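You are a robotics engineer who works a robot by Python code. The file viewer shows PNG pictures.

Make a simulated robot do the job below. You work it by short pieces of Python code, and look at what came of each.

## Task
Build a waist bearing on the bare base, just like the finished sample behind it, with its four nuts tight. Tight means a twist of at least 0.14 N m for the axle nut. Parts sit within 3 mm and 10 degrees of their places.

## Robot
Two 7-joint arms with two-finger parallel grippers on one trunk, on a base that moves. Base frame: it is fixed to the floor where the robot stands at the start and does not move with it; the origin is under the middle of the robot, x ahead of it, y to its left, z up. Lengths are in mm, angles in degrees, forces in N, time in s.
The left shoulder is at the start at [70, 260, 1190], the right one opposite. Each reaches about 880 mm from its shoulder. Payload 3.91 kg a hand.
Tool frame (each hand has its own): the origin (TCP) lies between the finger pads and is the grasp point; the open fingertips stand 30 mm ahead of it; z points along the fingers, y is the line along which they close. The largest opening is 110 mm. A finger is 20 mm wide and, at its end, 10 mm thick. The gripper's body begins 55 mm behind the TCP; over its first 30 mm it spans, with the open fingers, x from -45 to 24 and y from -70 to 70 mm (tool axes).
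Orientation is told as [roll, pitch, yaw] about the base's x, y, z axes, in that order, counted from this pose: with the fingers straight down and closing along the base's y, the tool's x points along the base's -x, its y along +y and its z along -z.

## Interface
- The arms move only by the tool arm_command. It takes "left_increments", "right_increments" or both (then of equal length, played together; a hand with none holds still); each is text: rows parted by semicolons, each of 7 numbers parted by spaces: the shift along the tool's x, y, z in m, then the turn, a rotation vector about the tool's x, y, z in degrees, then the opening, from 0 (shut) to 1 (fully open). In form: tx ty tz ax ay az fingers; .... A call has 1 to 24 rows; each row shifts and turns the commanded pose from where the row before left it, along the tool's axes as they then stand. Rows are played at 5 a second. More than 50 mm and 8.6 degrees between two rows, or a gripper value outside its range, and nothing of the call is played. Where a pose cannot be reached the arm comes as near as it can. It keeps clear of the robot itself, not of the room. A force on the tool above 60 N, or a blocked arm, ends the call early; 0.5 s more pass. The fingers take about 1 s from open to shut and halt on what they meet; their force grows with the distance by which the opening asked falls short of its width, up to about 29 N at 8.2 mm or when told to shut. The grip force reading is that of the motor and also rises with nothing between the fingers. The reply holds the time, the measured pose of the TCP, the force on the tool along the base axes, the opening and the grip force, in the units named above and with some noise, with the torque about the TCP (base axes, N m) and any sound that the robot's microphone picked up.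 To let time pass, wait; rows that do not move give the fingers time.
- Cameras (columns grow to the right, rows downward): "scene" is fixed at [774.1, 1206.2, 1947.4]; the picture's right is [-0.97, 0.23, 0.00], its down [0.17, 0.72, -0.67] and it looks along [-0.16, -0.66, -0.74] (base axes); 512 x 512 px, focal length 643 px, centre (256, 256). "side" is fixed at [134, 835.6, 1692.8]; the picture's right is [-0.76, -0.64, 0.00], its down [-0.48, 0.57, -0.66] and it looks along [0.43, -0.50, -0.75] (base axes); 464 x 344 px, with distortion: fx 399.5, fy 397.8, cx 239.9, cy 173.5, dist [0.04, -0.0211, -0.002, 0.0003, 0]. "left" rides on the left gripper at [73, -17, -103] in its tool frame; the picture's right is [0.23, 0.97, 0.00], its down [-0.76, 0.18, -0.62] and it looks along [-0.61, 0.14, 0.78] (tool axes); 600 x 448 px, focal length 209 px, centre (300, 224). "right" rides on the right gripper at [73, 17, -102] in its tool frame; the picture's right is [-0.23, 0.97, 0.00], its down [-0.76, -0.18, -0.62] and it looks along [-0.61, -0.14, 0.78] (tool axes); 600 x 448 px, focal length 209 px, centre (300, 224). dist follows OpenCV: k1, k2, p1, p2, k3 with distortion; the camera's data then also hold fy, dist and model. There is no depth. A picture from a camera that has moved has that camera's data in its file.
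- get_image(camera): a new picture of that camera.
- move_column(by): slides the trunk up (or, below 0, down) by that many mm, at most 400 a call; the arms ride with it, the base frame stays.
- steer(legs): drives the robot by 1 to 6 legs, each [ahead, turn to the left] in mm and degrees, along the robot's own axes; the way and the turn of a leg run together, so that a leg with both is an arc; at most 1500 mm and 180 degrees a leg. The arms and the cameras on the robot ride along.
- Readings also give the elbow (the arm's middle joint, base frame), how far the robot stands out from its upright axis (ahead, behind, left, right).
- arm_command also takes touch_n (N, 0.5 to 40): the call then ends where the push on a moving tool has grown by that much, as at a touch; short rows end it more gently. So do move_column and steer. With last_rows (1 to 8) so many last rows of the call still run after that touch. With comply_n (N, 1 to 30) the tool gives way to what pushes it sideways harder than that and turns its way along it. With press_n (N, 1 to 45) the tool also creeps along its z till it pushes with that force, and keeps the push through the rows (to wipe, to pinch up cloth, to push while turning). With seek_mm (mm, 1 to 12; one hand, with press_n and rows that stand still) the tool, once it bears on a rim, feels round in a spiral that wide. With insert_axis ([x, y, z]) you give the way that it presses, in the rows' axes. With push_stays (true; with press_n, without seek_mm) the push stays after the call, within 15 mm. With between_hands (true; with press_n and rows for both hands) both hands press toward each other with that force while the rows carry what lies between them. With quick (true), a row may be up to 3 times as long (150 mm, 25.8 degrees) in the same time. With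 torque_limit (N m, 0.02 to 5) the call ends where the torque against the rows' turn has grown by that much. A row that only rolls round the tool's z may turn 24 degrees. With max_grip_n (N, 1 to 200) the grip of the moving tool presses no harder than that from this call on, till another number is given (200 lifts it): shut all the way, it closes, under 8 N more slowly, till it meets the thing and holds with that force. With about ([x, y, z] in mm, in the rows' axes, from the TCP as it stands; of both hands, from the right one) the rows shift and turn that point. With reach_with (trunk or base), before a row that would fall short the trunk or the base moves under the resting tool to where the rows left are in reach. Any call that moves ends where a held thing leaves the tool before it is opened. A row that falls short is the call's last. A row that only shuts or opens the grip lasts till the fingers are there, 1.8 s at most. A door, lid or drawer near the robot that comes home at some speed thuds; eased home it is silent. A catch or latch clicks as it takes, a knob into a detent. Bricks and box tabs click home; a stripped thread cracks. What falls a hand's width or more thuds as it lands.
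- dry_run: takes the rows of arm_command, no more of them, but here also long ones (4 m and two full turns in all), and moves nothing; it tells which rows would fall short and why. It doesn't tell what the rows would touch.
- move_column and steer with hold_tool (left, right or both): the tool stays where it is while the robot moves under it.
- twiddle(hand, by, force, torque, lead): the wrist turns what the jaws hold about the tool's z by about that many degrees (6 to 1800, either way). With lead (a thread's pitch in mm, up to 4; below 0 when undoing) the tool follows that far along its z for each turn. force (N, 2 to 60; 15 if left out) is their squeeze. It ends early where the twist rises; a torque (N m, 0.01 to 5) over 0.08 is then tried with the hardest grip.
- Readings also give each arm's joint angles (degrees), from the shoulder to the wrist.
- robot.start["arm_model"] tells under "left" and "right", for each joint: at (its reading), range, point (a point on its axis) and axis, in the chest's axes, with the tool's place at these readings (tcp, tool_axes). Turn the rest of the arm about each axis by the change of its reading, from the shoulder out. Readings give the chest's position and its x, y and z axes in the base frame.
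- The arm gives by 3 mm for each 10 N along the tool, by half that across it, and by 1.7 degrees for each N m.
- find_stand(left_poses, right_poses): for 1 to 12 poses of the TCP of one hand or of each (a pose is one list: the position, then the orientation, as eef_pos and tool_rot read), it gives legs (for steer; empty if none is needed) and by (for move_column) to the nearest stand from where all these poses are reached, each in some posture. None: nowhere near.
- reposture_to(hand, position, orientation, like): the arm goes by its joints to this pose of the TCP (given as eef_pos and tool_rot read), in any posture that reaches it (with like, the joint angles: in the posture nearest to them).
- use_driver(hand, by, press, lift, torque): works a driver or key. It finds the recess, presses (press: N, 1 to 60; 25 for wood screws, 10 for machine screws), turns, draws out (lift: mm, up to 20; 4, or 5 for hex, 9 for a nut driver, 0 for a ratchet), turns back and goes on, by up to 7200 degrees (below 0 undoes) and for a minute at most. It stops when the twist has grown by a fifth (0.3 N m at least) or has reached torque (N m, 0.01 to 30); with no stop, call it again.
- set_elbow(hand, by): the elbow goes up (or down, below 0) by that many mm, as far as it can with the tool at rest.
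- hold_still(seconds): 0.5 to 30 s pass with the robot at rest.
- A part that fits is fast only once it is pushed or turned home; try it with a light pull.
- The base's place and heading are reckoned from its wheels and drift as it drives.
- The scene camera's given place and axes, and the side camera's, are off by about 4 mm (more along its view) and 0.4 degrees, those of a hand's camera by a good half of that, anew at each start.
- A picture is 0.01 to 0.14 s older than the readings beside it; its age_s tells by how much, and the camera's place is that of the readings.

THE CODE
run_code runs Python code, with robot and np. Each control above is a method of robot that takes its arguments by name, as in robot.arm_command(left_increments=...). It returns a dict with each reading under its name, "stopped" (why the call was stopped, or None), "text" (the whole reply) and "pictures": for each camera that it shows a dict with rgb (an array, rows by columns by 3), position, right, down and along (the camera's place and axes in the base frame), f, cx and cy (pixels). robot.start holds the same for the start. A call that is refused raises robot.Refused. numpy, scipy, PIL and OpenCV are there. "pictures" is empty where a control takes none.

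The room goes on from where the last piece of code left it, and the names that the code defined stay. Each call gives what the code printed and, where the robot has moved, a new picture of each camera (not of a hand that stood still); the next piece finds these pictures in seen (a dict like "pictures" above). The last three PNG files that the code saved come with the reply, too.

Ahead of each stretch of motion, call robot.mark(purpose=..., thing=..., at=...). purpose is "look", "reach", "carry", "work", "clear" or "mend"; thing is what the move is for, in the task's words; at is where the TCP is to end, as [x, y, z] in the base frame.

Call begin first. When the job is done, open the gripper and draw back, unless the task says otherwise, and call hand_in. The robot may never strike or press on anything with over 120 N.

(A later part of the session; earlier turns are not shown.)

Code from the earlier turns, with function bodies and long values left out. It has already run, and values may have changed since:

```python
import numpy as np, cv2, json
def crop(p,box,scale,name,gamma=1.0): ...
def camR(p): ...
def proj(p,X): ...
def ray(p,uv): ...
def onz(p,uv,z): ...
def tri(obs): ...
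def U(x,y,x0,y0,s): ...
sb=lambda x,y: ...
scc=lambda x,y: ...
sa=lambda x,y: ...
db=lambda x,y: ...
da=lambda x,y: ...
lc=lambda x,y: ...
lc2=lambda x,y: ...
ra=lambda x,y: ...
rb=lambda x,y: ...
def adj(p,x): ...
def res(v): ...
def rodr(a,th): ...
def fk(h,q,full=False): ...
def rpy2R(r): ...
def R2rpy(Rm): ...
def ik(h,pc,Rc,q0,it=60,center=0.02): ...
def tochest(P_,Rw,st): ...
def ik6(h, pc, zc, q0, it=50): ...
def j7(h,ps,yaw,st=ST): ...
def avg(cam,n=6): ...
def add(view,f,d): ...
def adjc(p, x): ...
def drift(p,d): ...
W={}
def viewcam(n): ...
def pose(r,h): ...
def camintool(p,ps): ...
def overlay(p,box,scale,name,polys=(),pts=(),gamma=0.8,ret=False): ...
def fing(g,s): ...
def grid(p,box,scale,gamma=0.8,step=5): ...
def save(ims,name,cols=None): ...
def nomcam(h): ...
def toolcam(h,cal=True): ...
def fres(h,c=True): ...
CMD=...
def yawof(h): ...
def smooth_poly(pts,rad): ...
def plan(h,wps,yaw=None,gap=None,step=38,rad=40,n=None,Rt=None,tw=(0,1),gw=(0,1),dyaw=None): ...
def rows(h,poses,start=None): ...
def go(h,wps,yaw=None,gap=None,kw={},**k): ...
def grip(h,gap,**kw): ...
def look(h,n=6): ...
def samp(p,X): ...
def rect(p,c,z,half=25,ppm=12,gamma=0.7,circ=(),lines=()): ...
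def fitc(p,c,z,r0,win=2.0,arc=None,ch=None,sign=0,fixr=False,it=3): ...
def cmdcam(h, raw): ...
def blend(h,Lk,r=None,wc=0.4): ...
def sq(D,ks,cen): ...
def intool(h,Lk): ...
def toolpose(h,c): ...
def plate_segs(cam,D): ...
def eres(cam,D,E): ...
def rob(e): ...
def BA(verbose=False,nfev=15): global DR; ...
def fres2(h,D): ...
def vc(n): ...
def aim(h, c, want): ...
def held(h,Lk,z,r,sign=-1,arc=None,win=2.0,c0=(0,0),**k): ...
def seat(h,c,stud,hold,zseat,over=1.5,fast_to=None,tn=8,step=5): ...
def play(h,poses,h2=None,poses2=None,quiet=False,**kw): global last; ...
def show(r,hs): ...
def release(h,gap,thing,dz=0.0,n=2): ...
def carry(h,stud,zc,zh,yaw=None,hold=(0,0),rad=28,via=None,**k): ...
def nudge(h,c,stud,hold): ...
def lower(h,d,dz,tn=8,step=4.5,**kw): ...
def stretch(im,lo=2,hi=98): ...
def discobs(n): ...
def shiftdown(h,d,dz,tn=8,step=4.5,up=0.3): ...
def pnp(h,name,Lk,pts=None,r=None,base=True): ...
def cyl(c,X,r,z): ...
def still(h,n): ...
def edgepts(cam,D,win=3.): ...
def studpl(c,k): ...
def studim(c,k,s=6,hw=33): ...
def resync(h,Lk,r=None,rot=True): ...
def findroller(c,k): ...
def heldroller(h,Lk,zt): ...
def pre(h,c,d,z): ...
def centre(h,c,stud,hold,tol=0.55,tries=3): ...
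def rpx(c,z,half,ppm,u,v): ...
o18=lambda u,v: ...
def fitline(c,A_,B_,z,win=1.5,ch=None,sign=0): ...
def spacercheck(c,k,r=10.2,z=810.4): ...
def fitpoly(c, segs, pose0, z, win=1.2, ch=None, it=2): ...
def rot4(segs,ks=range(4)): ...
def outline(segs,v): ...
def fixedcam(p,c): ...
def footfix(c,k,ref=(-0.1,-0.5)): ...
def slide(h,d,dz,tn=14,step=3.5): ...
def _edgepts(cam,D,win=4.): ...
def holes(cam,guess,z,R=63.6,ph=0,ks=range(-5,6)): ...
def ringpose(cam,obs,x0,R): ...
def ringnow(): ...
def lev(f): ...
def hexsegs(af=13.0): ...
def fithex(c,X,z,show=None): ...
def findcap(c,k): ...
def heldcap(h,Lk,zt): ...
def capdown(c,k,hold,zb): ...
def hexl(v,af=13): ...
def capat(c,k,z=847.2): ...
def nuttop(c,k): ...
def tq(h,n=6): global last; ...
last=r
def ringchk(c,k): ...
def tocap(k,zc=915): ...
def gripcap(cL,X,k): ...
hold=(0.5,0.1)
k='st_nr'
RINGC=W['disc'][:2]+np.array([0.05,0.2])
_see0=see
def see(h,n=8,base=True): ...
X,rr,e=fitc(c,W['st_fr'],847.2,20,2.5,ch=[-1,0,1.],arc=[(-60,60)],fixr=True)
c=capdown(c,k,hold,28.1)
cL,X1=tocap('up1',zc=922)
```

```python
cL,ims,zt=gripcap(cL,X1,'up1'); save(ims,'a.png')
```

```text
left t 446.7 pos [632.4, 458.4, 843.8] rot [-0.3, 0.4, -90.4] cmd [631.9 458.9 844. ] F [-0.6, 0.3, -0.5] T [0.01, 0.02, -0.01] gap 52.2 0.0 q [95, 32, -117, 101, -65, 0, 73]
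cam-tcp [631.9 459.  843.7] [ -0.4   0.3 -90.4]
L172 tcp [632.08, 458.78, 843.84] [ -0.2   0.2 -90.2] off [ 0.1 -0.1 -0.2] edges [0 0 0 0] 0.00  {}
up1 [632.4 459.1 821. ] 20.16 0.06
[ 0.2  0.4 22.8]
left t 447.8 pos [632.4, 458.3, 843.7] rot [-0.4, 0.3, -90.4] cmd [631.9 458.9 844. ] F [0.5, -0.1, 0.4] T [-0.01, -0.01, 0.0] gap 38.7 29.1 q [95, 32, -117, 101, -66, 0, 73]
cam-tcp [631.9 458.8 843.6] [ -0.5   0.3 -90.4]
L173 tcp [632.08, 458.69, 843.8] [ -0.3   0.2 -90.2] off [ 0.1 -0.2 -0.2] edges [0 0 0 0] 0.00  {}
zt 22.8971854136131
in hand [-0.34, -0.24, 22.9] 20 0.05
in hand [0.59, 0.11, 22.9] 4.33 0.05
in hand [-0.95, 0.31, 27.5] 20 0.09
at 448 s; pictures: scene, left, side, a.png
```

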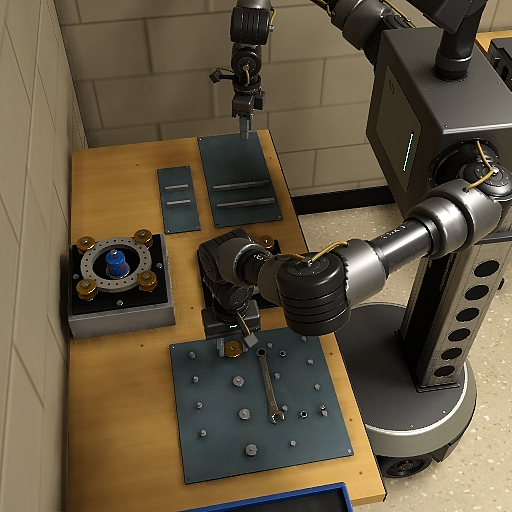

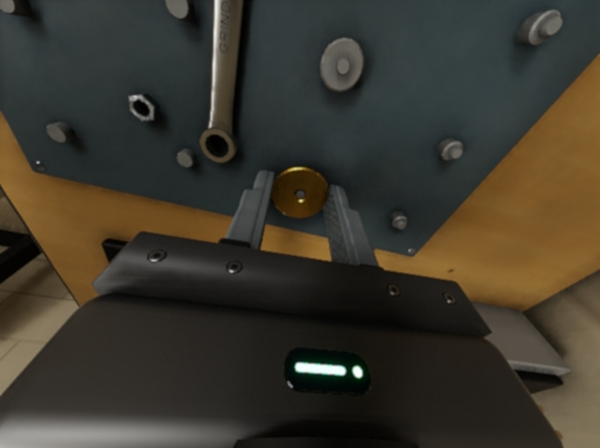

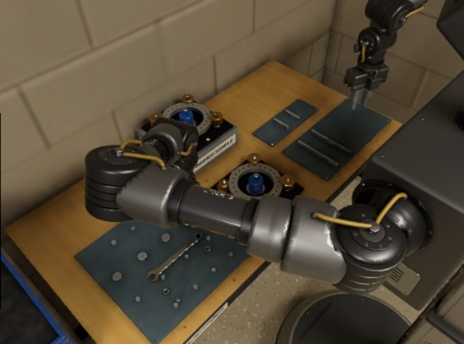

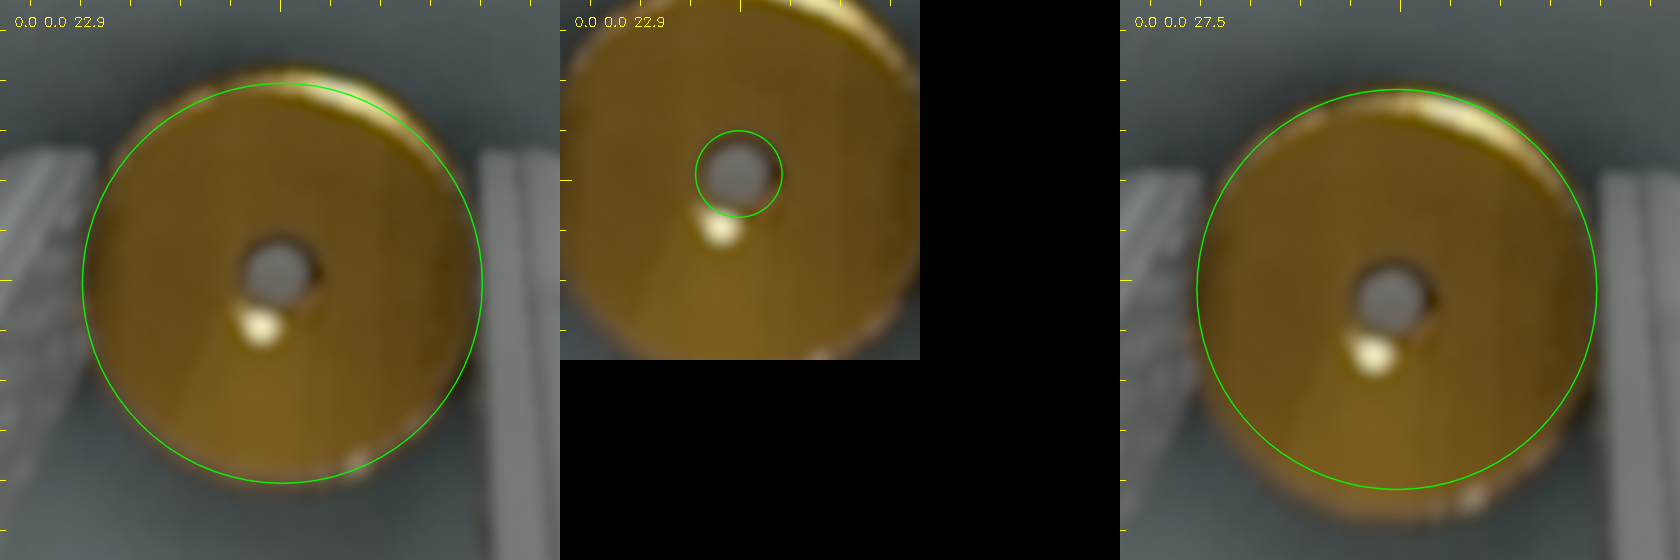

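```python
hold=(0.6,0.1); k='st_fl'
PL=carry('left',W[k]+[-0.6,0.6,0],905,891,yaw=-138,hold=hold,rad=18)
print(robot.dry_run(left_increments=rows('left',PL[:24]))['text'][:300],len(PL)); print(np.array([p_[0] for p_ in PL]).round(0).tolist())
robot.mark(purpose='carry',thing='cap',at=[W[k][0],W[k][1],870.3])
r=play('left',PL)
c=see('left'); d=nudge('left',c,W[k],hold)
save([rect(c,W['disc'],842.6,110,3,0.6,circ=[(W['disc'],74.8)]),rect(c,W[k],856.3,40,7,0.6,circ=[(W[k],4)])],'a.png')
```

```text
every row is in reach 9
[[632.0, 459.0, 857.0], [632.0, 458.0, 882.0], [631.0, 440.0, 896.0], [630.0, 415.0, 898.0], [629.0, 390.0, 900.0], [628.0, 364.0, 902.0], [627.0, 339.0, 903.0], [626.0, 320.0, 900.0], [626.0, 317.0, 891.0]]
left t 450.1 pos [627.8, 316.8, 891.2] rot [-0.2, -0.3, -138.1] cmd [625.8 316.9 891. ] F [-0.5, 0.3, -1.1] T [0.0, -0.02, 0.0] gap 38.7 29.0 q [101, 13, -116, 97, -66, 8, 40]
cam-tcp [628.  317.5 890.4] [  -0.3   -0.3 -138. ]
L174 tcp [626.61, 316.89, 890.5] [  -0.1   -0.2 -138.1] off [ 0.8 -0.1 -0.5] edges [ 3 32  4  3] 0.05  {}
  ring off [0.  0.3] n 1 e 0.00
miss [-0.17, -0.55]
at 450 s; pictures: scene, left, side, a.png
```

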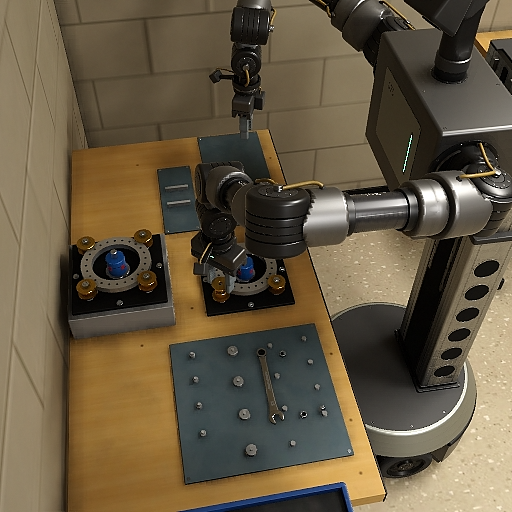

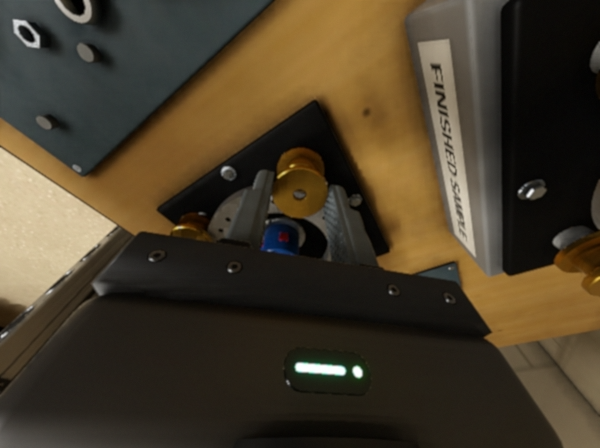

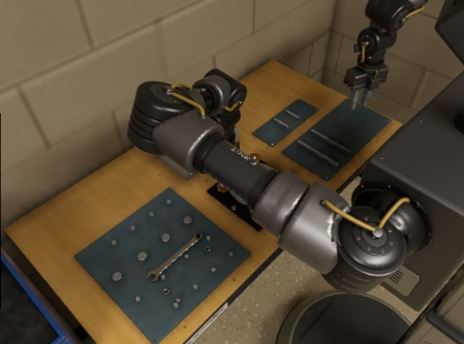

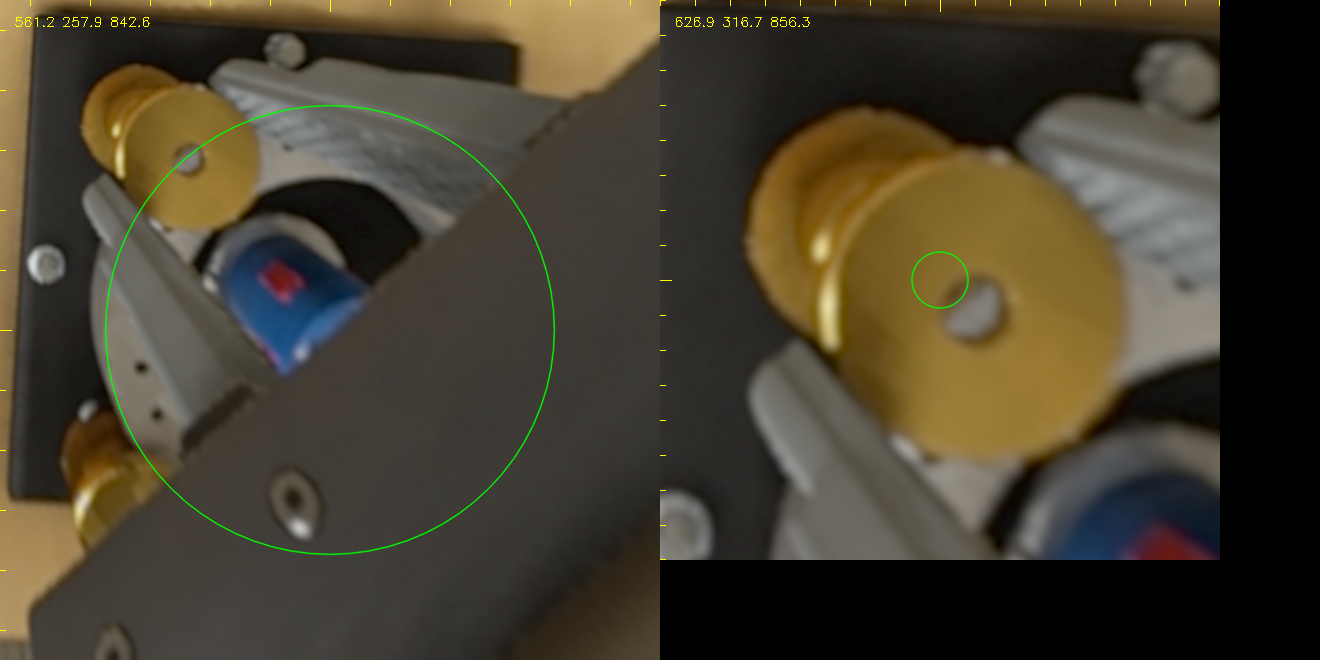

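```python
c=capdown(c,k,hold,27.2)
save([rect(c,W[k],847.2,30,10,0.6,circ=[(W[k],20)]),rect(c,W[k],856.3,30,10,0.6,circ=[(W[k],4)])],'a.png')
```

```text
miss [-0.17, -0.55]
cam-tcp [627.5 316.7 884.6] [  -0.2   -0.3 -138.1]
L175 tcp [625.42, 315.37, 883.69] [  -0.1   -0.2 -138.1] off [-0.2 -1.  -1.8] edges [ 8 32  4  3] 0.07  {}
ring need at least one array to concatenate
miss [1.02, 0.97]
cam-tcp [627.9 317.2 885.4] [  -0.2   -0.2 -138.1]
L176 tcp [627.17, 316.08, 884.89] [  -0.1   -0.2 -138. ] off [ 0.5 -1.3 -0.6] edges [ 0 32  4  3] 0.06  {}
ring need at least one array to concatenate
miss [-0.73, 0.27]
left t 453.0 pos [627.8, 316.9, 871.2] rot [-0.1, -0.3, -138.1] cmd [625.9 317.6 869.6] F [2.8, -1.0, 1.2] T [0.04, -0.07, -0.02] gap 38.7 29.0 q [99, 12, -116, 96, -65, 6, 40]
cam-tcp [627.2 316.1 870.6] [  -0.2   -0.3 -138.1]
L177 tcp [625.26, 316.27, 870.05] [  -0.1   -0.2 -138.1] off [-0.7 -1.4  0.4] edges [ 7 32  3  0] 0.07  {}
ring need at least one array to concatenate
[ 1.6  0.9 13.7]
at 453 s; pictures: scene, left, side, a.png
```

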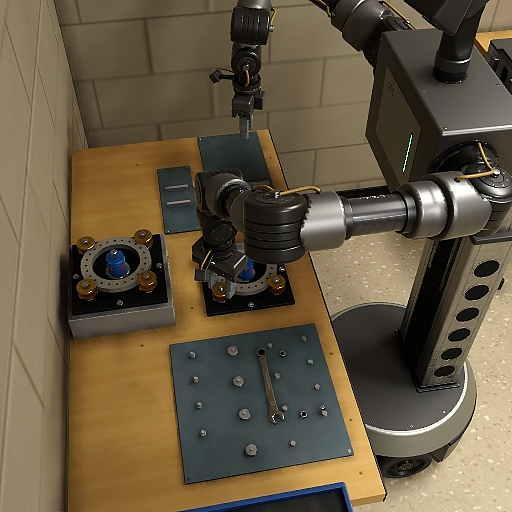

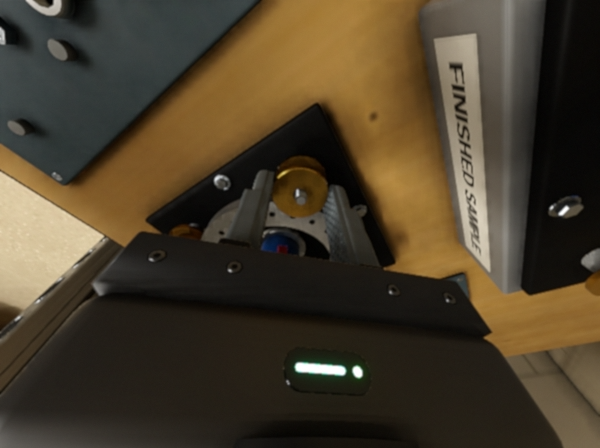

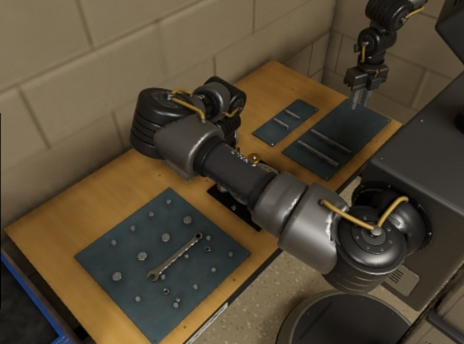

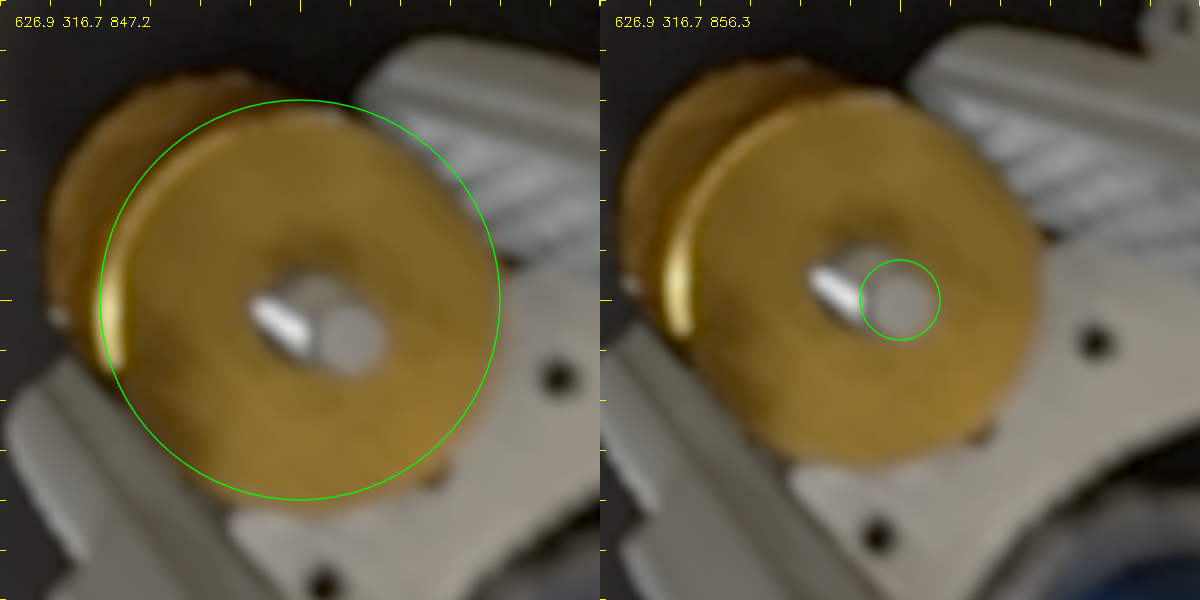

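```python
print([j['range'] for j in robot.start['arm_model']['left']['joints']] if 'joints' in robot.start['arm_model']['left'] else robot.start['arm_model']['left'])
p=release('left',54,'cap',dz=0.3)
n1=np.array([531.7,489.4,813.])
robot.mark(purpose='reach',thing='axle nut',at=[n1[0],n1[1],837.5])
tL=np.array([n1[0]-1,n1[1]+0.5,864.])
play('left',plan('left',[[p[0],p[1],905],[tL[0],tL[1],900],tL],yaw=-101.2,gap=26,rad=20,tw=(0.2,0.85),gw=(0.3,0.9)))
cL=see('left',10,base=False)
def findnut(c,X,z=813.):
    Xc,rr,v,e=fithex(c,X,z); q=c['Rt'].T@(np.array([v[0],v[1],z])-c['tcp']); q2=c['Rt'].T@(Xc-c['tcp'])
    print('hole',np.round(Xc,2),round(rr,2),'hex',np.round(v,2),round(e,2),'tool',np.round(q,2),np.round(q2,2))
    return np.array([v[0],v[1],z]),v,rect(c,Xc,z,25,12,0.6,circ=[(Xc,rr)],lines=[hexl(v)])
X,v,im=findnut(cL,n1); save([im],'a.png')
```

```text
{'at': [-18.92, 141.57, 15.97, 115.17, -55.44, 37.37, 143.68], 'range': [[-66.0, 170.0], [-23.0, 147.0], [-147.0, 147.0], [2.0, 144.0], [-84.0, 84.0], [-115.0, 115.0], [-172.0, 172.0]], 'point': [[69.8, 187.6, 0.1], [69.8, 259.9, 0.1], [98.7, 330.5, 84.3], [195.8, 488.4, 276.0], [393.3, 396.4, 190.2], [431.2, 424.3, 128.6], [431.2, 424.3, 73.6]], 'axis': [[0.0, -1.0, -0.0002], [0.946, 0.0001, -0.3241], [-0.2539, -0.6214, -0.7412], [0.0667, 0.7533, -0.6543], [-0.6401, -0.4708, -0.6072], [-0.5925, 0.8056, 0.0], [-0.0001, -0.0001, 1.0]], 'slides': [False, False, False, False, False, False, False], 'tcp': [431.2, 424.3, -61.4], 'tool_axes': [[-1.0, -0.0002, -0.0001], [-0.0002, 1.0, 0.0001], [0.0001, 0.0001, -1.0]]}
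left t 455.9 pos [532.0, 489.7, 863.5] rot [0.0, -0.2, -101.7] cmd [530.7 489.9 864. ] F [-0.4, -0.4, -1.0] T [0.01, 0.0, -0.02] gap 27.0 0.1 q [100, 40, -121, 127, -66, -8, 76]
cam-tcp [531.6 489.1 862.8] [  -0.     0.  -101.8]
L178 tcp [531.37, 489.6, 863.49] [  -0.    -0.1 -101.5] off [ 0.7 -0.3 -0.5] edges [0 0 0 0] 0.00  {}
hole [531.9 489.7 813. ] 3.79 hex [531.6 490.1  47.2   0.2] 0.07 tool [ 0.6  0.2 50.5] [ 0.3  0.5 50.5]
at 456 s; pictures: scene, left, side, a.png
```

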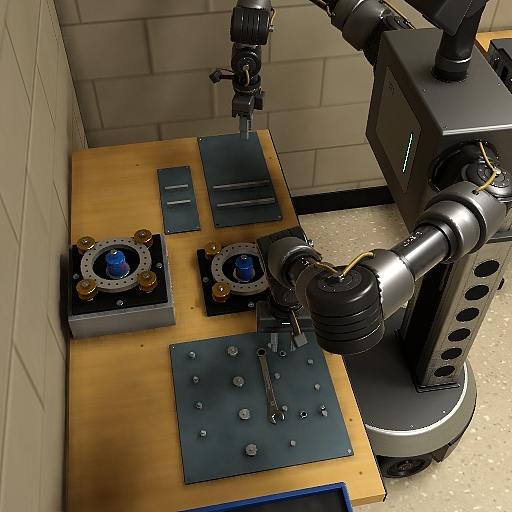

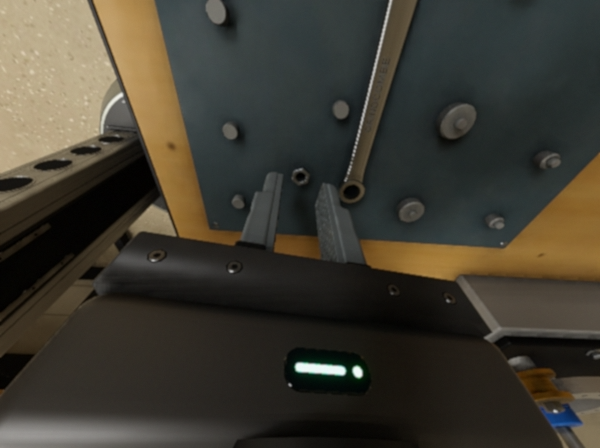

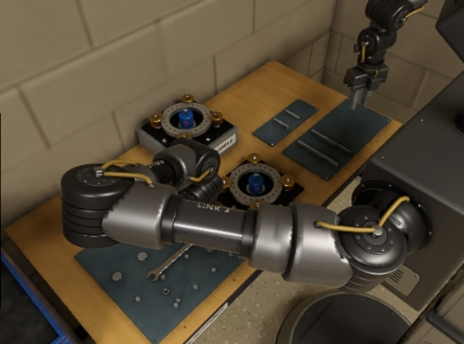

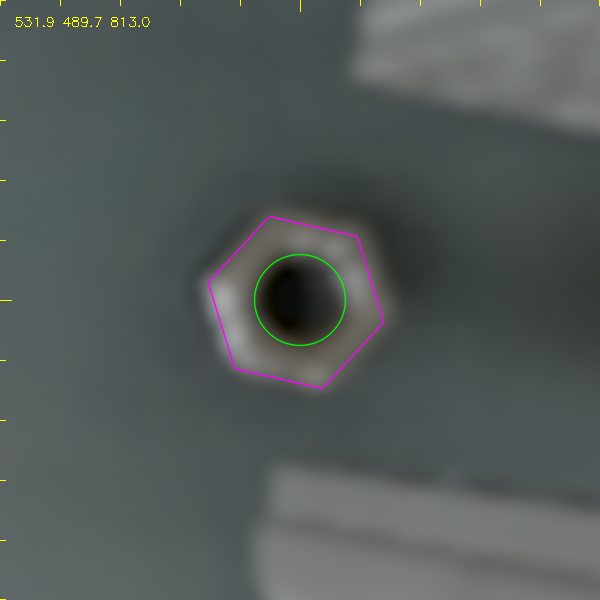

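```python
def gripnut(cL,X,zg=837.3,zn=812.5,yaw=None):
    tL=aim('left',cL,[X[0],X[1],zg])
    play('left',plan('left',[[tL[0],tL[1],855],tL],gap=22,yaw=yaw,rad=4,n=5,tw=(0,0.6)))
    cL=see('left',8,base=False); X2,v,im=findnut(cL,X,zn); q=cL['Rt'].T@(X2-cL['tcp'])
    p,Rm,g=CMD['left']; dz=cL['tcp'][2]-zg
    d=Rm@np.array([q[0]+0.4 if abs(q[0]+0.4)>0.6 else 0,q[1] if abs(q[1])>0.8 else 0,dz if abs(dz)>0.8 else 0])
    play('left',([(p+d,Rm,18)] if np.linalg.norm(d)>0 else [])+[(p+d,Rm,0)])
    cL=see('left',8,base=False); zt=cL['tcp'][2]-zn; tc=intool('left',cL)
    Xc,rr,e=fitc(tc,[0,0],zt,3.7,2,sign=1); print('zt',round(zt,2),'in hand',np.round(Xc,2),round(rr,2),round(e,2))
    return cL,[im,rect(tc,[0,0],zt,18,14,0.6,circ=[(Xc,rr)])],zt
cL,ims,zt=gripnut(cL,X); save(ims,'a.png')
```

```text
left t 457.1 pos [533.5, 490.9, 837.5] rot [-0.1, -0.2, -101.7] cmd [531.  490.4 837.8] F [0.5, 0.7, -0.4] T [-0.01, -0.01, -0.05] gap 23.0 0.0 q [96, 40, -121, 124, -64, -10, 73]
cam-tcp [531.6 489.8 838.3] [  -0.2   -0.  -101.8]
L179 tcp [531.94, 490.35, 837.86] [  -0.1   -0.1 -101.5] off [ 1. -0.  0.] edges [0 0 0 0] 0.00  {}
hole [531.6 488.9 812.5] 3.78 hex [531.4 489.   50.9   0.5] 0.07 tool [-1.4 -0.2 25.4] [-1.4  0.  25.4]
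left t 457.8 pos [533.7, 489.1, 838.8] rot [-0.1, -0.2, -101.7] cmd [530.8 489.4 837.8] F [-0.7, 0.4, 1.2] T [0.01, 0.02, 0.01] gap 12.1 29.2 q [96, 40, -121, 124, -64, -11, 74]
cam-tcp [531.5 489.2 838.4] [  -0.1   -0.1 -101.7]
L180 tcp [531.87, 489.24, 838.28] [  -0.1   -0.1 -101.5] off [ 1.1 -0.2  0.5] edges [0 0 0 0] 0.00  {}
zt 25.78 in hand [-0.4 -0.7 25.8] 4.53 0.22
at 458 s; pictures: scene, left, side, a.png
```

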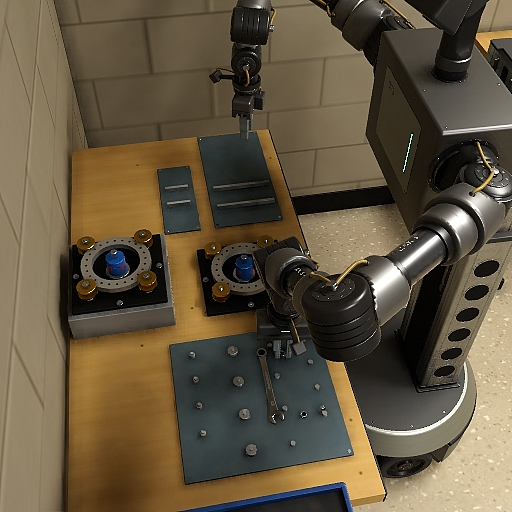

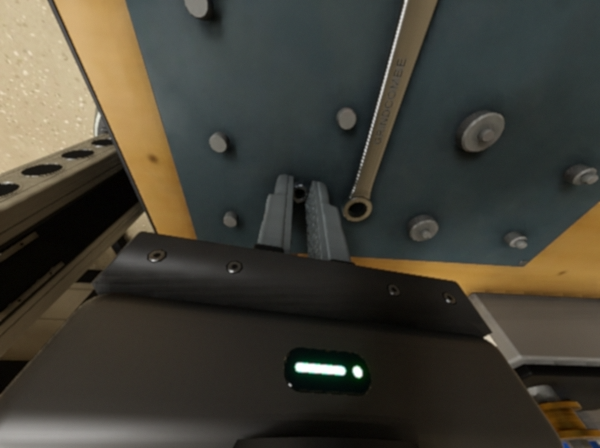

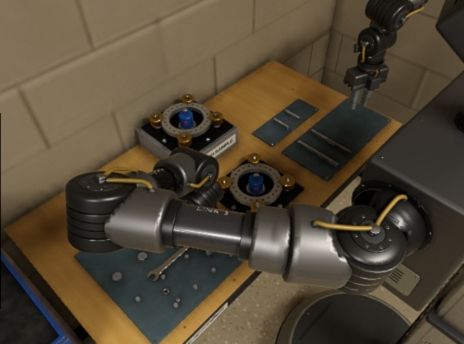

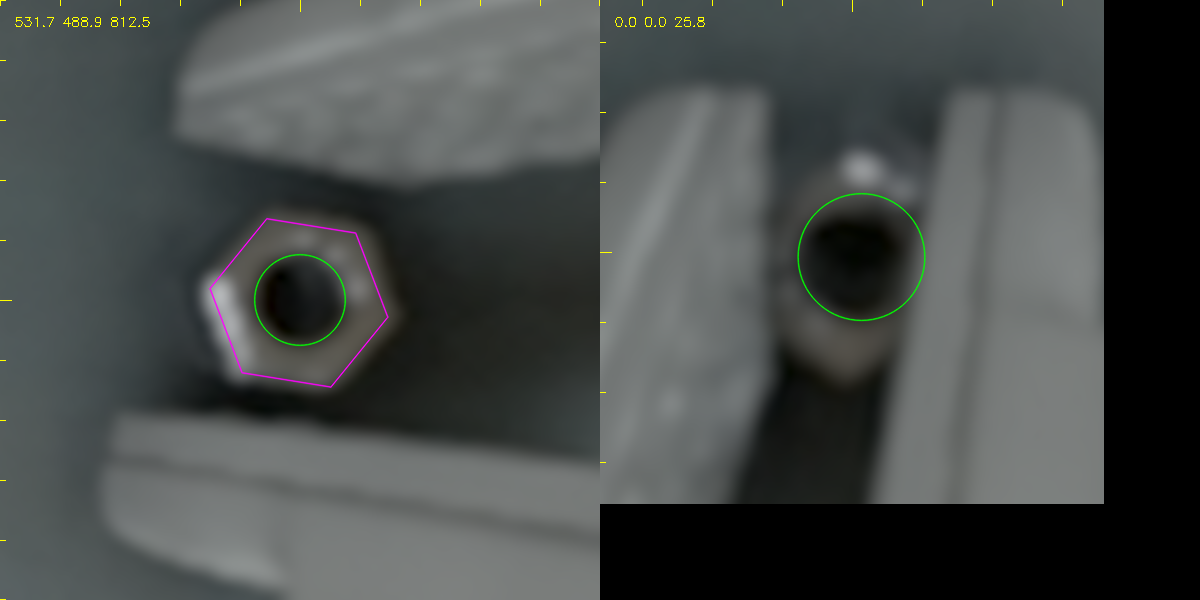

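```python
hold=(-0.5,0.0); k='st_fr'
PL=carry('left',W[k]+[-0.5,0.8,0],925,898,yaw=-30,hold=hold,rad=22)
print(robot.dry_run(left_increments=rows('left',PL[:24]))['text'][:300],len(PL))
robot.mark(purpose='carry',thing='axle nut',at=[W[k][0],W[k][1],885.5])
r=play('left',PL)
c=see('left'); d=nudge('left',c,W[k],hold)
def capchk(c,k):
    dd=c['position']-W[k]; a=np.degrees(np.arctan2(dd[1],dd[0]))
    X,rr,e=fitc(c,W[k],843.3,20.1,2.0,ch=[-1,0,1.],arc=[(a-60,a+60)],fixr=True); print('cap near edge',np.round(X[:2]-W[k][:2],2),round(e,2)); return X
def nutims(c,k,zt): return [rect(c,W[k],847.2,30,10,0.6,circ=[(W[k],20)]),rect(c,W[k],856.3,15,20,0.6,circ=[(W[k],4)]),rect(intool('left',c),[0,0],zt,15,20,0.6,circ=[([hold[0],hold[1]],3.6)])]
capchk(c,k); save(nutims(c,k,25.3),'a.png')
```

```text
every row is in reach 12
left t 460.7 pos [619.9, 190.7, 898.8] rot [0.2, 0.5, -30.3] cmd [619.1 192.9 898. ] F [0.5, -0.1, 0.2] T [-0.02, 0.0, 0.0] gap 12.1 29.1 q [99, -6, -113, 80, -68, 14, 151]
cam-tcp [618.9 191.3 898.4] [  0.1   0.6 -30.3]
L181 tcp [619.96, 192.3, 898.76] [  0.2   0.3 -30.2] off [ 0.9 -0.6  0.8] edges [18  4  0  4] 0.09  {}
  ring off [-0.1  1. ] n 42 e 0.09
miss [-0.42, 0.57]
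cap near edge [ 1.  -1.3] 0.14
at 461 s; pictures: scene, left, side, a.png
```

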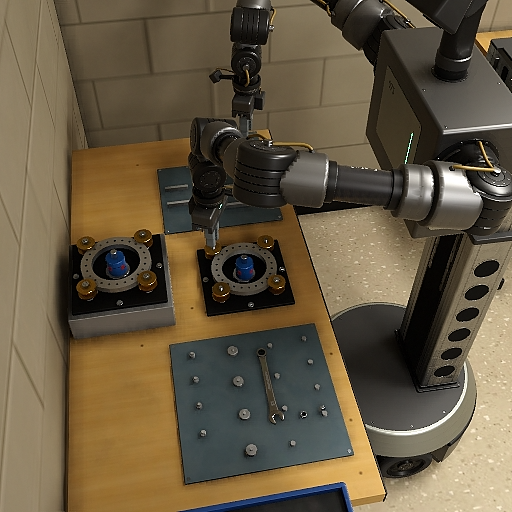

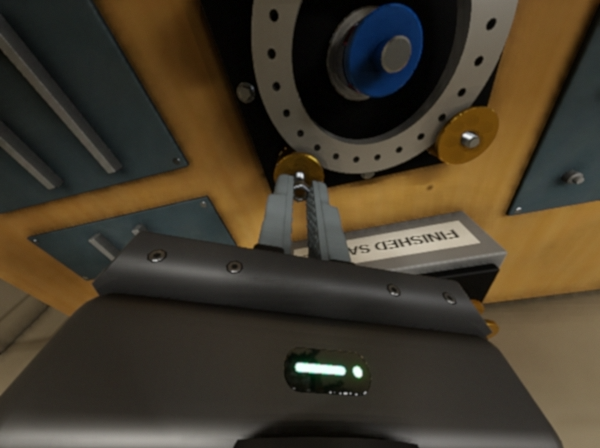

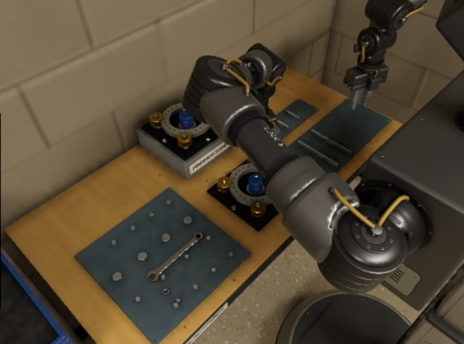

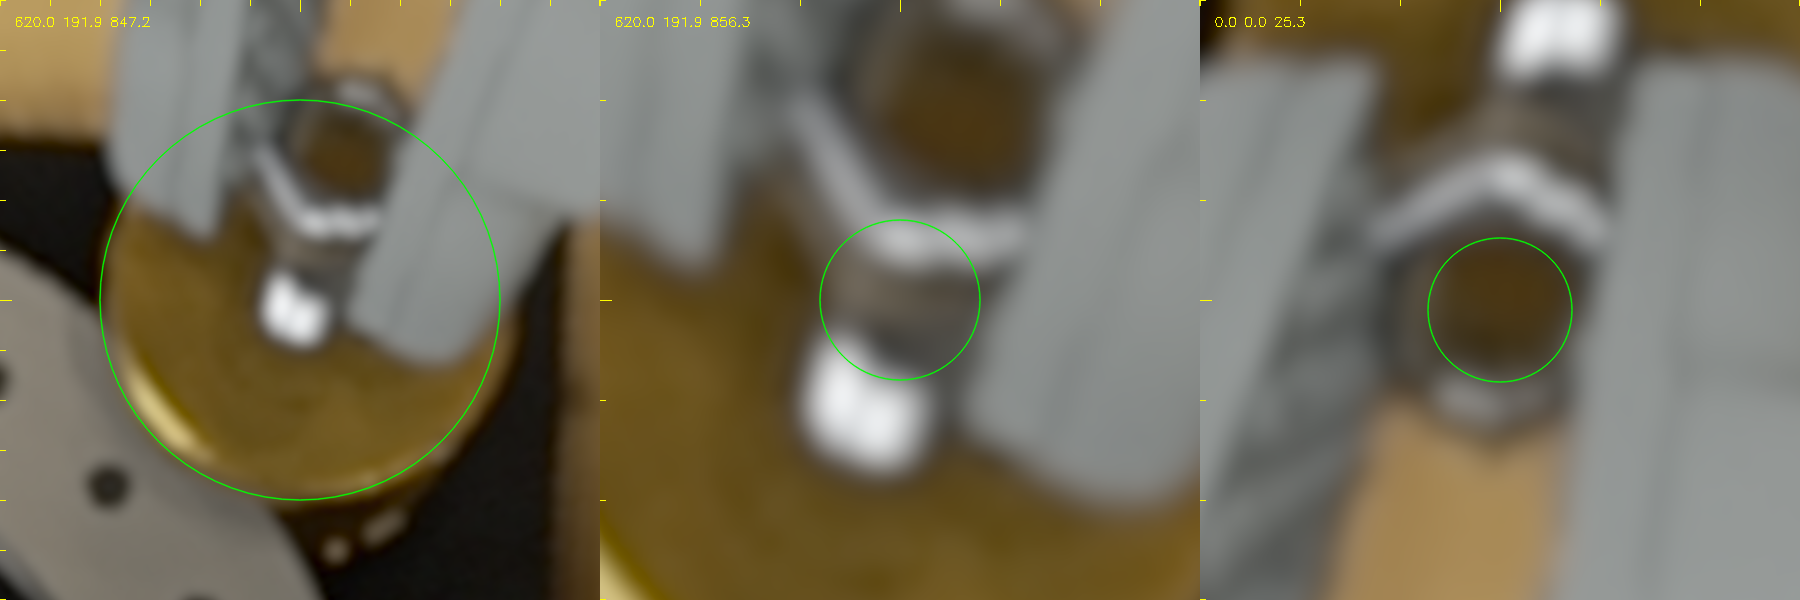

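```python
def nutdown(c,k,hold,zb=32.2,bias=(0,0)):
    tgt=W[k]+np.array([bias[0],bias[1],0])
    d=nudge('left',c,tgt,hold); p,Rm,g=CMD['left']; dz=c['tcp'][2]-(856.3+zb+1.5); t=p+d-[0,0,dz]
    play('left',[(p+d*0.7-[0,0,dz/2],Rm,g),(t,Rm,g)],quiet=True)
    c,d=centre('left',see('left'),tgt,hold,tol=1.0,tries=2)
    p,Rm,g=CMD['left']; t=p+d*0.8; dz=c['tcp'][2]-(853.3+zb)+1.5; n=int(np.ceil(dz/1.3))
    r=play('left',[(t-[0,0,z],Rm,g) for z in np.linspace(0,dz,n+1)[1:]],touch_n=4)
    c=see('left',8); nudge('left',c,W[k],hold); return c
hold=(-0.3,0)
c=nutdown(c,k,hold,32.2,bias=(0.1,-0.5)); capchk(c,k); save(nutims(c,k,25.3),'a.png')
```

```text
miss [-0.15, -0.03]
cam-tcp [619.1 191.6 889.5] [  0.1   0.6 -30.3]
L182 tcp [619.07, 191.87, 889.23] [  0.1   0.3 -30.2] off [ 0.1 -1.  -0. ] edges [17  3  0  4] 0.17  {}
  ring off [0.  0.9] n 43 e 0.10
miss [0.84, 0.37]
left t 463.0 pos [619.8, 190.9, 885.3] rot [0.1, 0.5, -30.3] cmd [619.6 193.2 885.3] F [0.6, 0.8, 0.6] T [0.0, -0.03, 0.0] gap 12.1 29.3 q [98, -6, -113, 79, -68, 13, 150]
["stopped in row 5 (left hand): the force on the tool changed by as much as was asked; the commanded pose now lies on the row's line, as far along as the tool got"]
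cam-tcp [619.2 190.  886.6] [  0.1   0.6 -30.3]
L183 tcp [619.76, 192.13, 886.17] [  0.1   0.4 -30.2] off [ 0.1 -1.1  0.9] edges [17  3  0  4] 0.15  {}
  ring off [-0.   0.9] n 42 e 0.11
miss [0.01, 0.61]
cap near edge [ 1.4 -1.4] 0.15
at 463 s; pictures: scene, left, side, a.png
```

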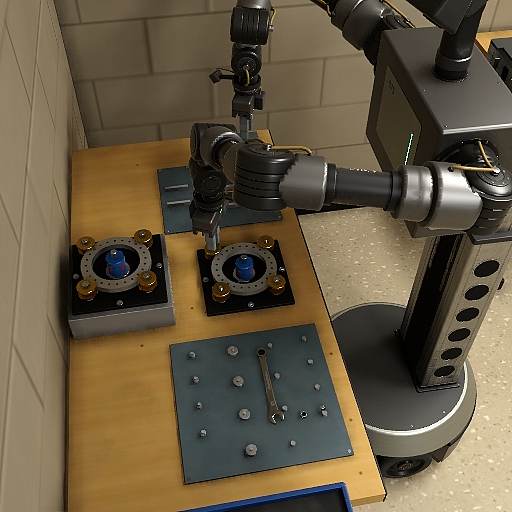

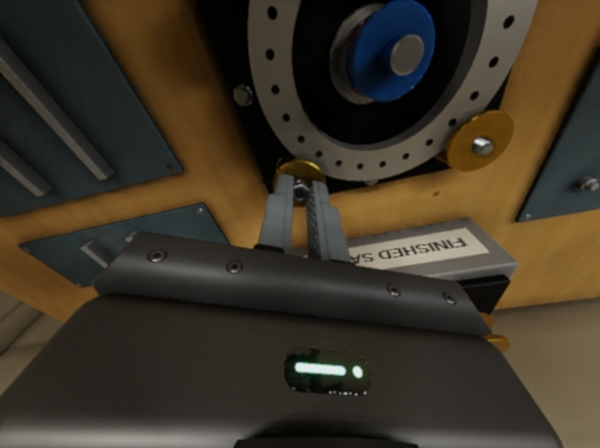

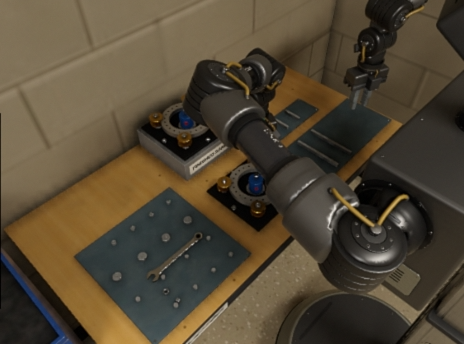

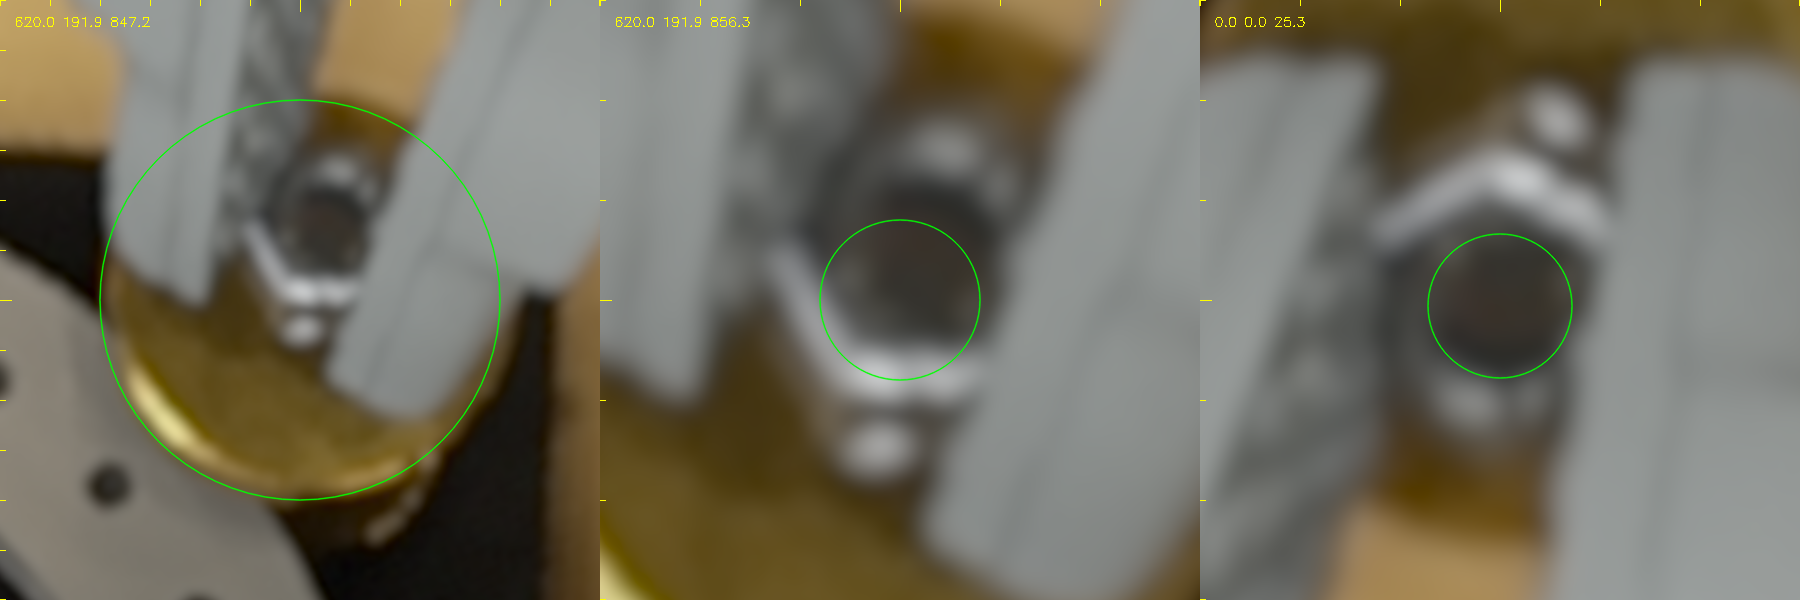

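```python
def brief(r,h='left'):
    print('t',r['time_s'],'pos',r[h+'_eef_pos'],'rot',r[h+'_tool_rot'],'F',r[h+'_force'],'Tz',r[h+'_ft_torque'][2],'gap',r[h+'_finger_gap'],'j7',r[h+'_joint angles'][6],r['stopped'],[l for l in r['text'].split('\n') if 'sound' in l or 'heard' in l or 'short' in l])
def roll(ang,dz,g,h='left',n=None,**kw):
    global last
    n=n or int(np.ceil(abs(ang)/23.9)); txt=';'.join(['0 0 %.6f 0 0 %.4f %.4f'%(dz/n/1000,ang/n,g/110)]*n)
    last=robot.arm_command(**{h+'_increments':txt},**kw); brief(last,h); return last
def jaws(g,h='left',**kw):
    global last
    last=robot.arm_command(**{h+'_increments':'0 0 0 0 0 0 %.4f'%(g/110)},**kw); return last
robot.mark(purpose='work',thing='axle nut',at=[W[k][0],W[k][1],879])
try:
    r=roll(300,1.5,0,torque_limit=0.12)
except robot.Refused as ex: print(ex)
```

```text
t 466.1 pos [620.2, 190.3, 884.5] rot [0.0, 0.1, 29.4] F [2.1, -3.7, 1.8] Tz 0.02 gap 12.1 j7 -142.4 None []
at 466 s; pictures: scene, left, side
```

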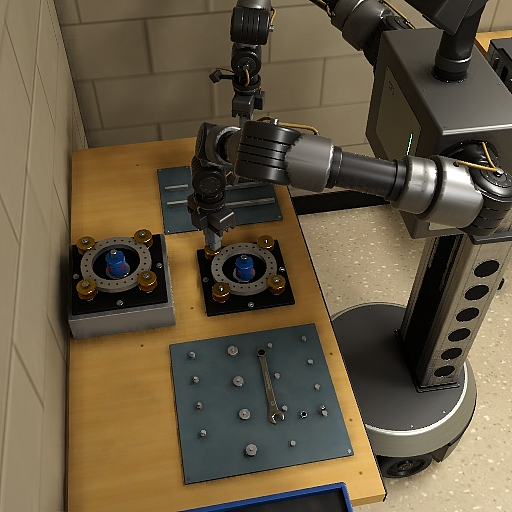

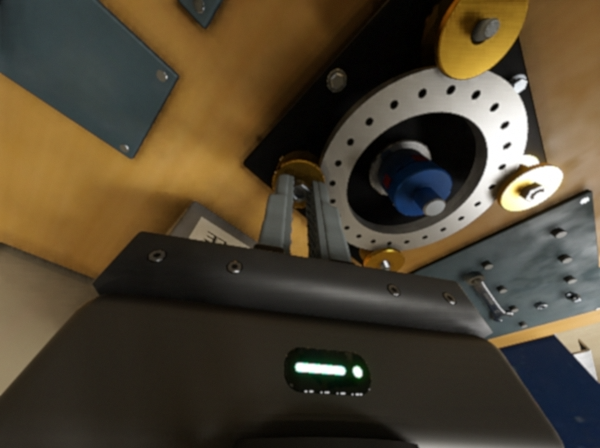

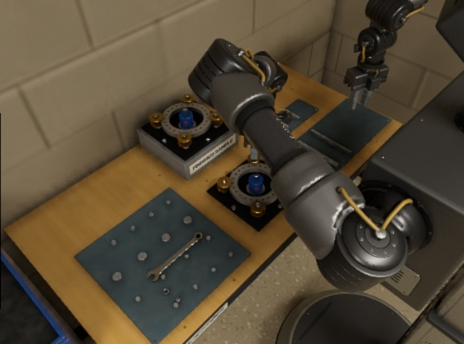

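```python
def stroke(dz=1.0,back=300,fwd=300,tl=0.12):
    jaws(22); r=roll(-back,0,22)
    if r['stopped']: return r
    jaws(0); return roll(fwd,dz,0,torque_limit=tl)
for i in range(2):
    r=stroke(1.05)
    if r['stopped']: break
Lk=look('left',4); resync('left',Lk); CMD['left'][2]=0
c=see('left',8); nudge('left',c,W[k],(0,0)); save(nutims(c,k,25.3),'a.png')
```

```text
t 470.2 pos [619.3, 191.5, 883.3] rot [0.0, 0.2, -30.4] F [-0.1, 0.2, 0.2] Tz -0.01 gap 22.0 j7 148.5 None []
t 473.8 pos [618.5, 190.3, 882.7] rot [-0.2, 0.3, 29.5] F [2.1, -1.9, 0.6] Tz 0.0 gap 12.5 j7 -141.2 None []
t 477.6 pos [620.6, 192.7, 883.0] rot [-0.1, 0.2, -30.1] F [0.1, 0.3, 0.0] Tz 0.01 gap 22.5 j7 149.3 None []
t 481.5 pos [618.9, 191.0, 881.9] rot [-0.1, 0.3, 29.4] F [0.6, -3.6, 0.9] Tz 0.02 gap 12.0 j7 -141.4 None []
cam-tcp [620.  190.6 882. ] [-0.1  0.2 29.5]
cam-tcp [620.  190.6 882. ] [-0.1  0.2 29.5]
L184 tcp [619.08, 191.52, 881.98] [-0.1  0.3 29.5] off [-0.4  0.7  0. ] edges [7 0 8 3] 0.08  {}
  ring off [0.3 0.9] n 38 e 0.04
miss [1.23, 1.0]
at 481 s; pictures: scene, side, a.png
```

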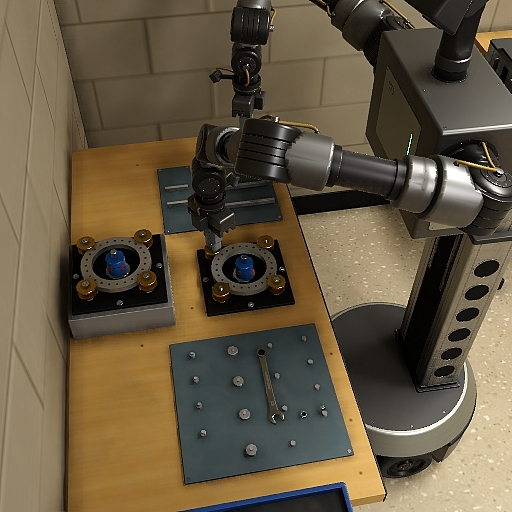

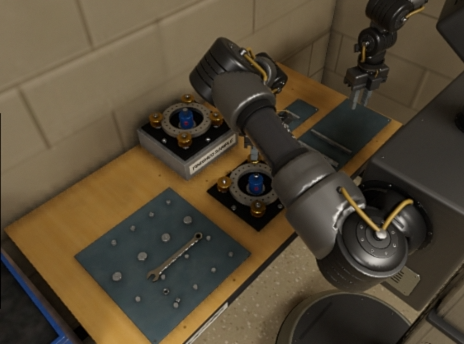

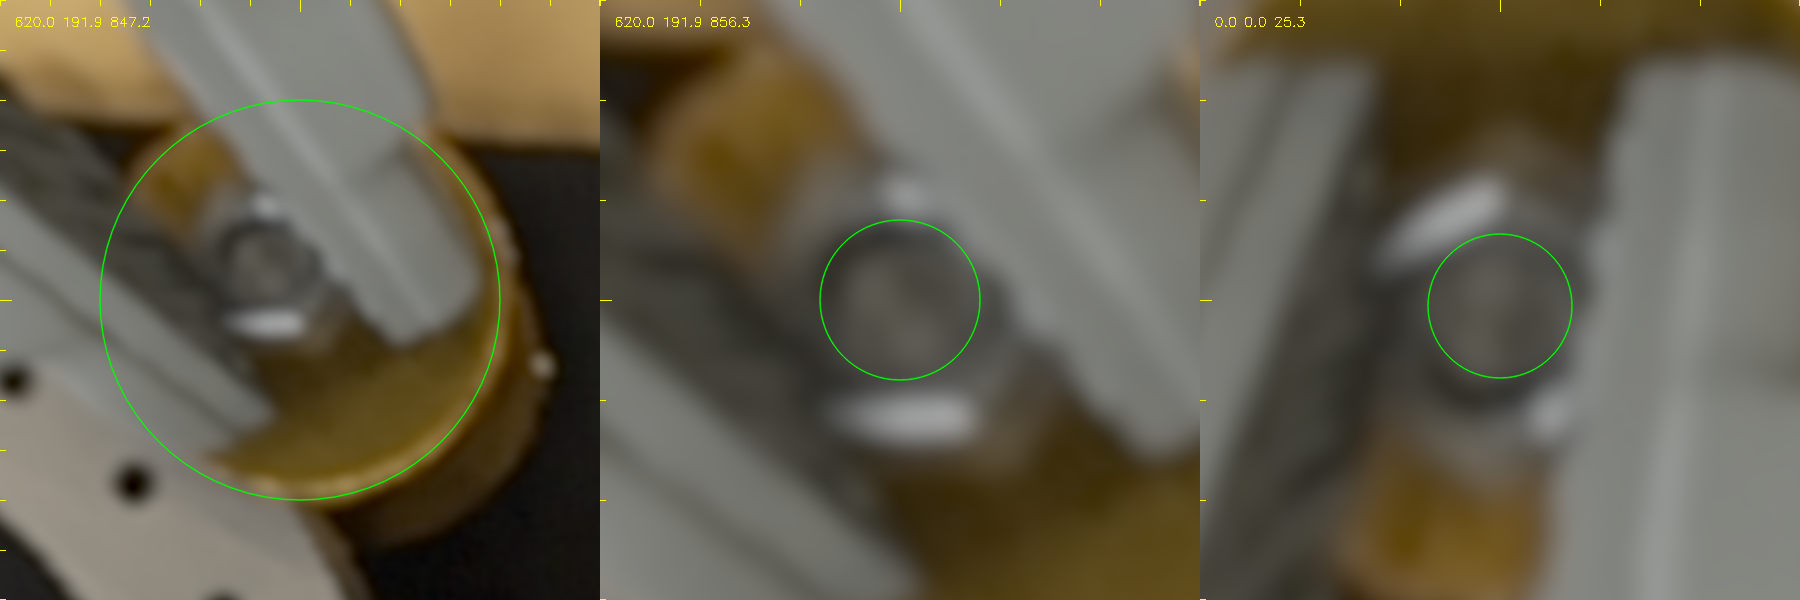

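```python
for i in range(5):
    r=stroke(0.75 if i<4 else 0.3)
    if r['stopped']: break
Lk=look('left',4); resync('left',Lk); CMD['left'][2]=0
c=see('left',8); nudge('left',c,W[k],(0,0)); save(nutims(c,k,25.3),'a.png')
```

```text
t 485.9 pos [619.9, 192.5, 882.2] rot [-0.1, 0.3, -30.3] F [0.4, 0.0, 0.0] Tz 0.0 gap 22.3 j7 149.0 None []
t 489.8 pos [619.2, 190.2, 881.9] rot [-0.1, 0.1, 29.1] F [-0.6, -2.6, 3.8] Tz 0.03 gap 12.1 j7 -142.9 None []
t 494.2 pos [619.7, 191.0, 881.1] rot [-0.1, 0.2, -30.3] F [0.9, -0.3, 0.1] Tz -0.02 gap 22.4 j7 147.9 None []
t 498.0 pos [619.6, 189.3, 880.0] rot [0.1, 0.2, 29.4] F [-0.1, -3.8, 0.1] Tz 0.02 gap 12.2 j7 -141.6 None []
t 501.7 pos [619.5, 191.9, 879.7] rot [0.0, 0.1, -29.9] F [-0.5, 0.4, -0.6] Tz -0.02 gap 22.1 j7 148.8 None []
t 505.8 pos [620.4, 190.3, 878.5] rot [0.1, 0.5, 29.2] F [-0.7, -4.3, -0.3] Tz 0.08 gap 12.2 j7 -142.7 None []
t 509.2 pos [620.6, 191.2, 878.4] rot [-0.5, -0.1, -135.8] F [-0.5, 0.2, 0.6] Tz 0.02 gap 22.2 j7 42.5 stopped in row 10 (left hand): the force on the tool passed its limit at 94 N (the readings are from after the stop); the commanded pose is now the measured one []
cam-tcp [621.1 191.2 877.3] [  -0.3    0.  -135.7]
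cam-tcp [621.1 191.2 877.3] [  -0.3    0.  -135.7]
L185 tcp [620.9, 191.92, 877.37] [  -0.4   -0.  -135.8] off [ 0.1  0.7 -0.5] edges [0 3 0 4] 0.05  {}
  ring off [1.2 0.3] n 41 e 0.04
miss [0.02, 0.19]
at 509 s; hardest force stop 94 N; pictures: scene, left, side, a.png
```

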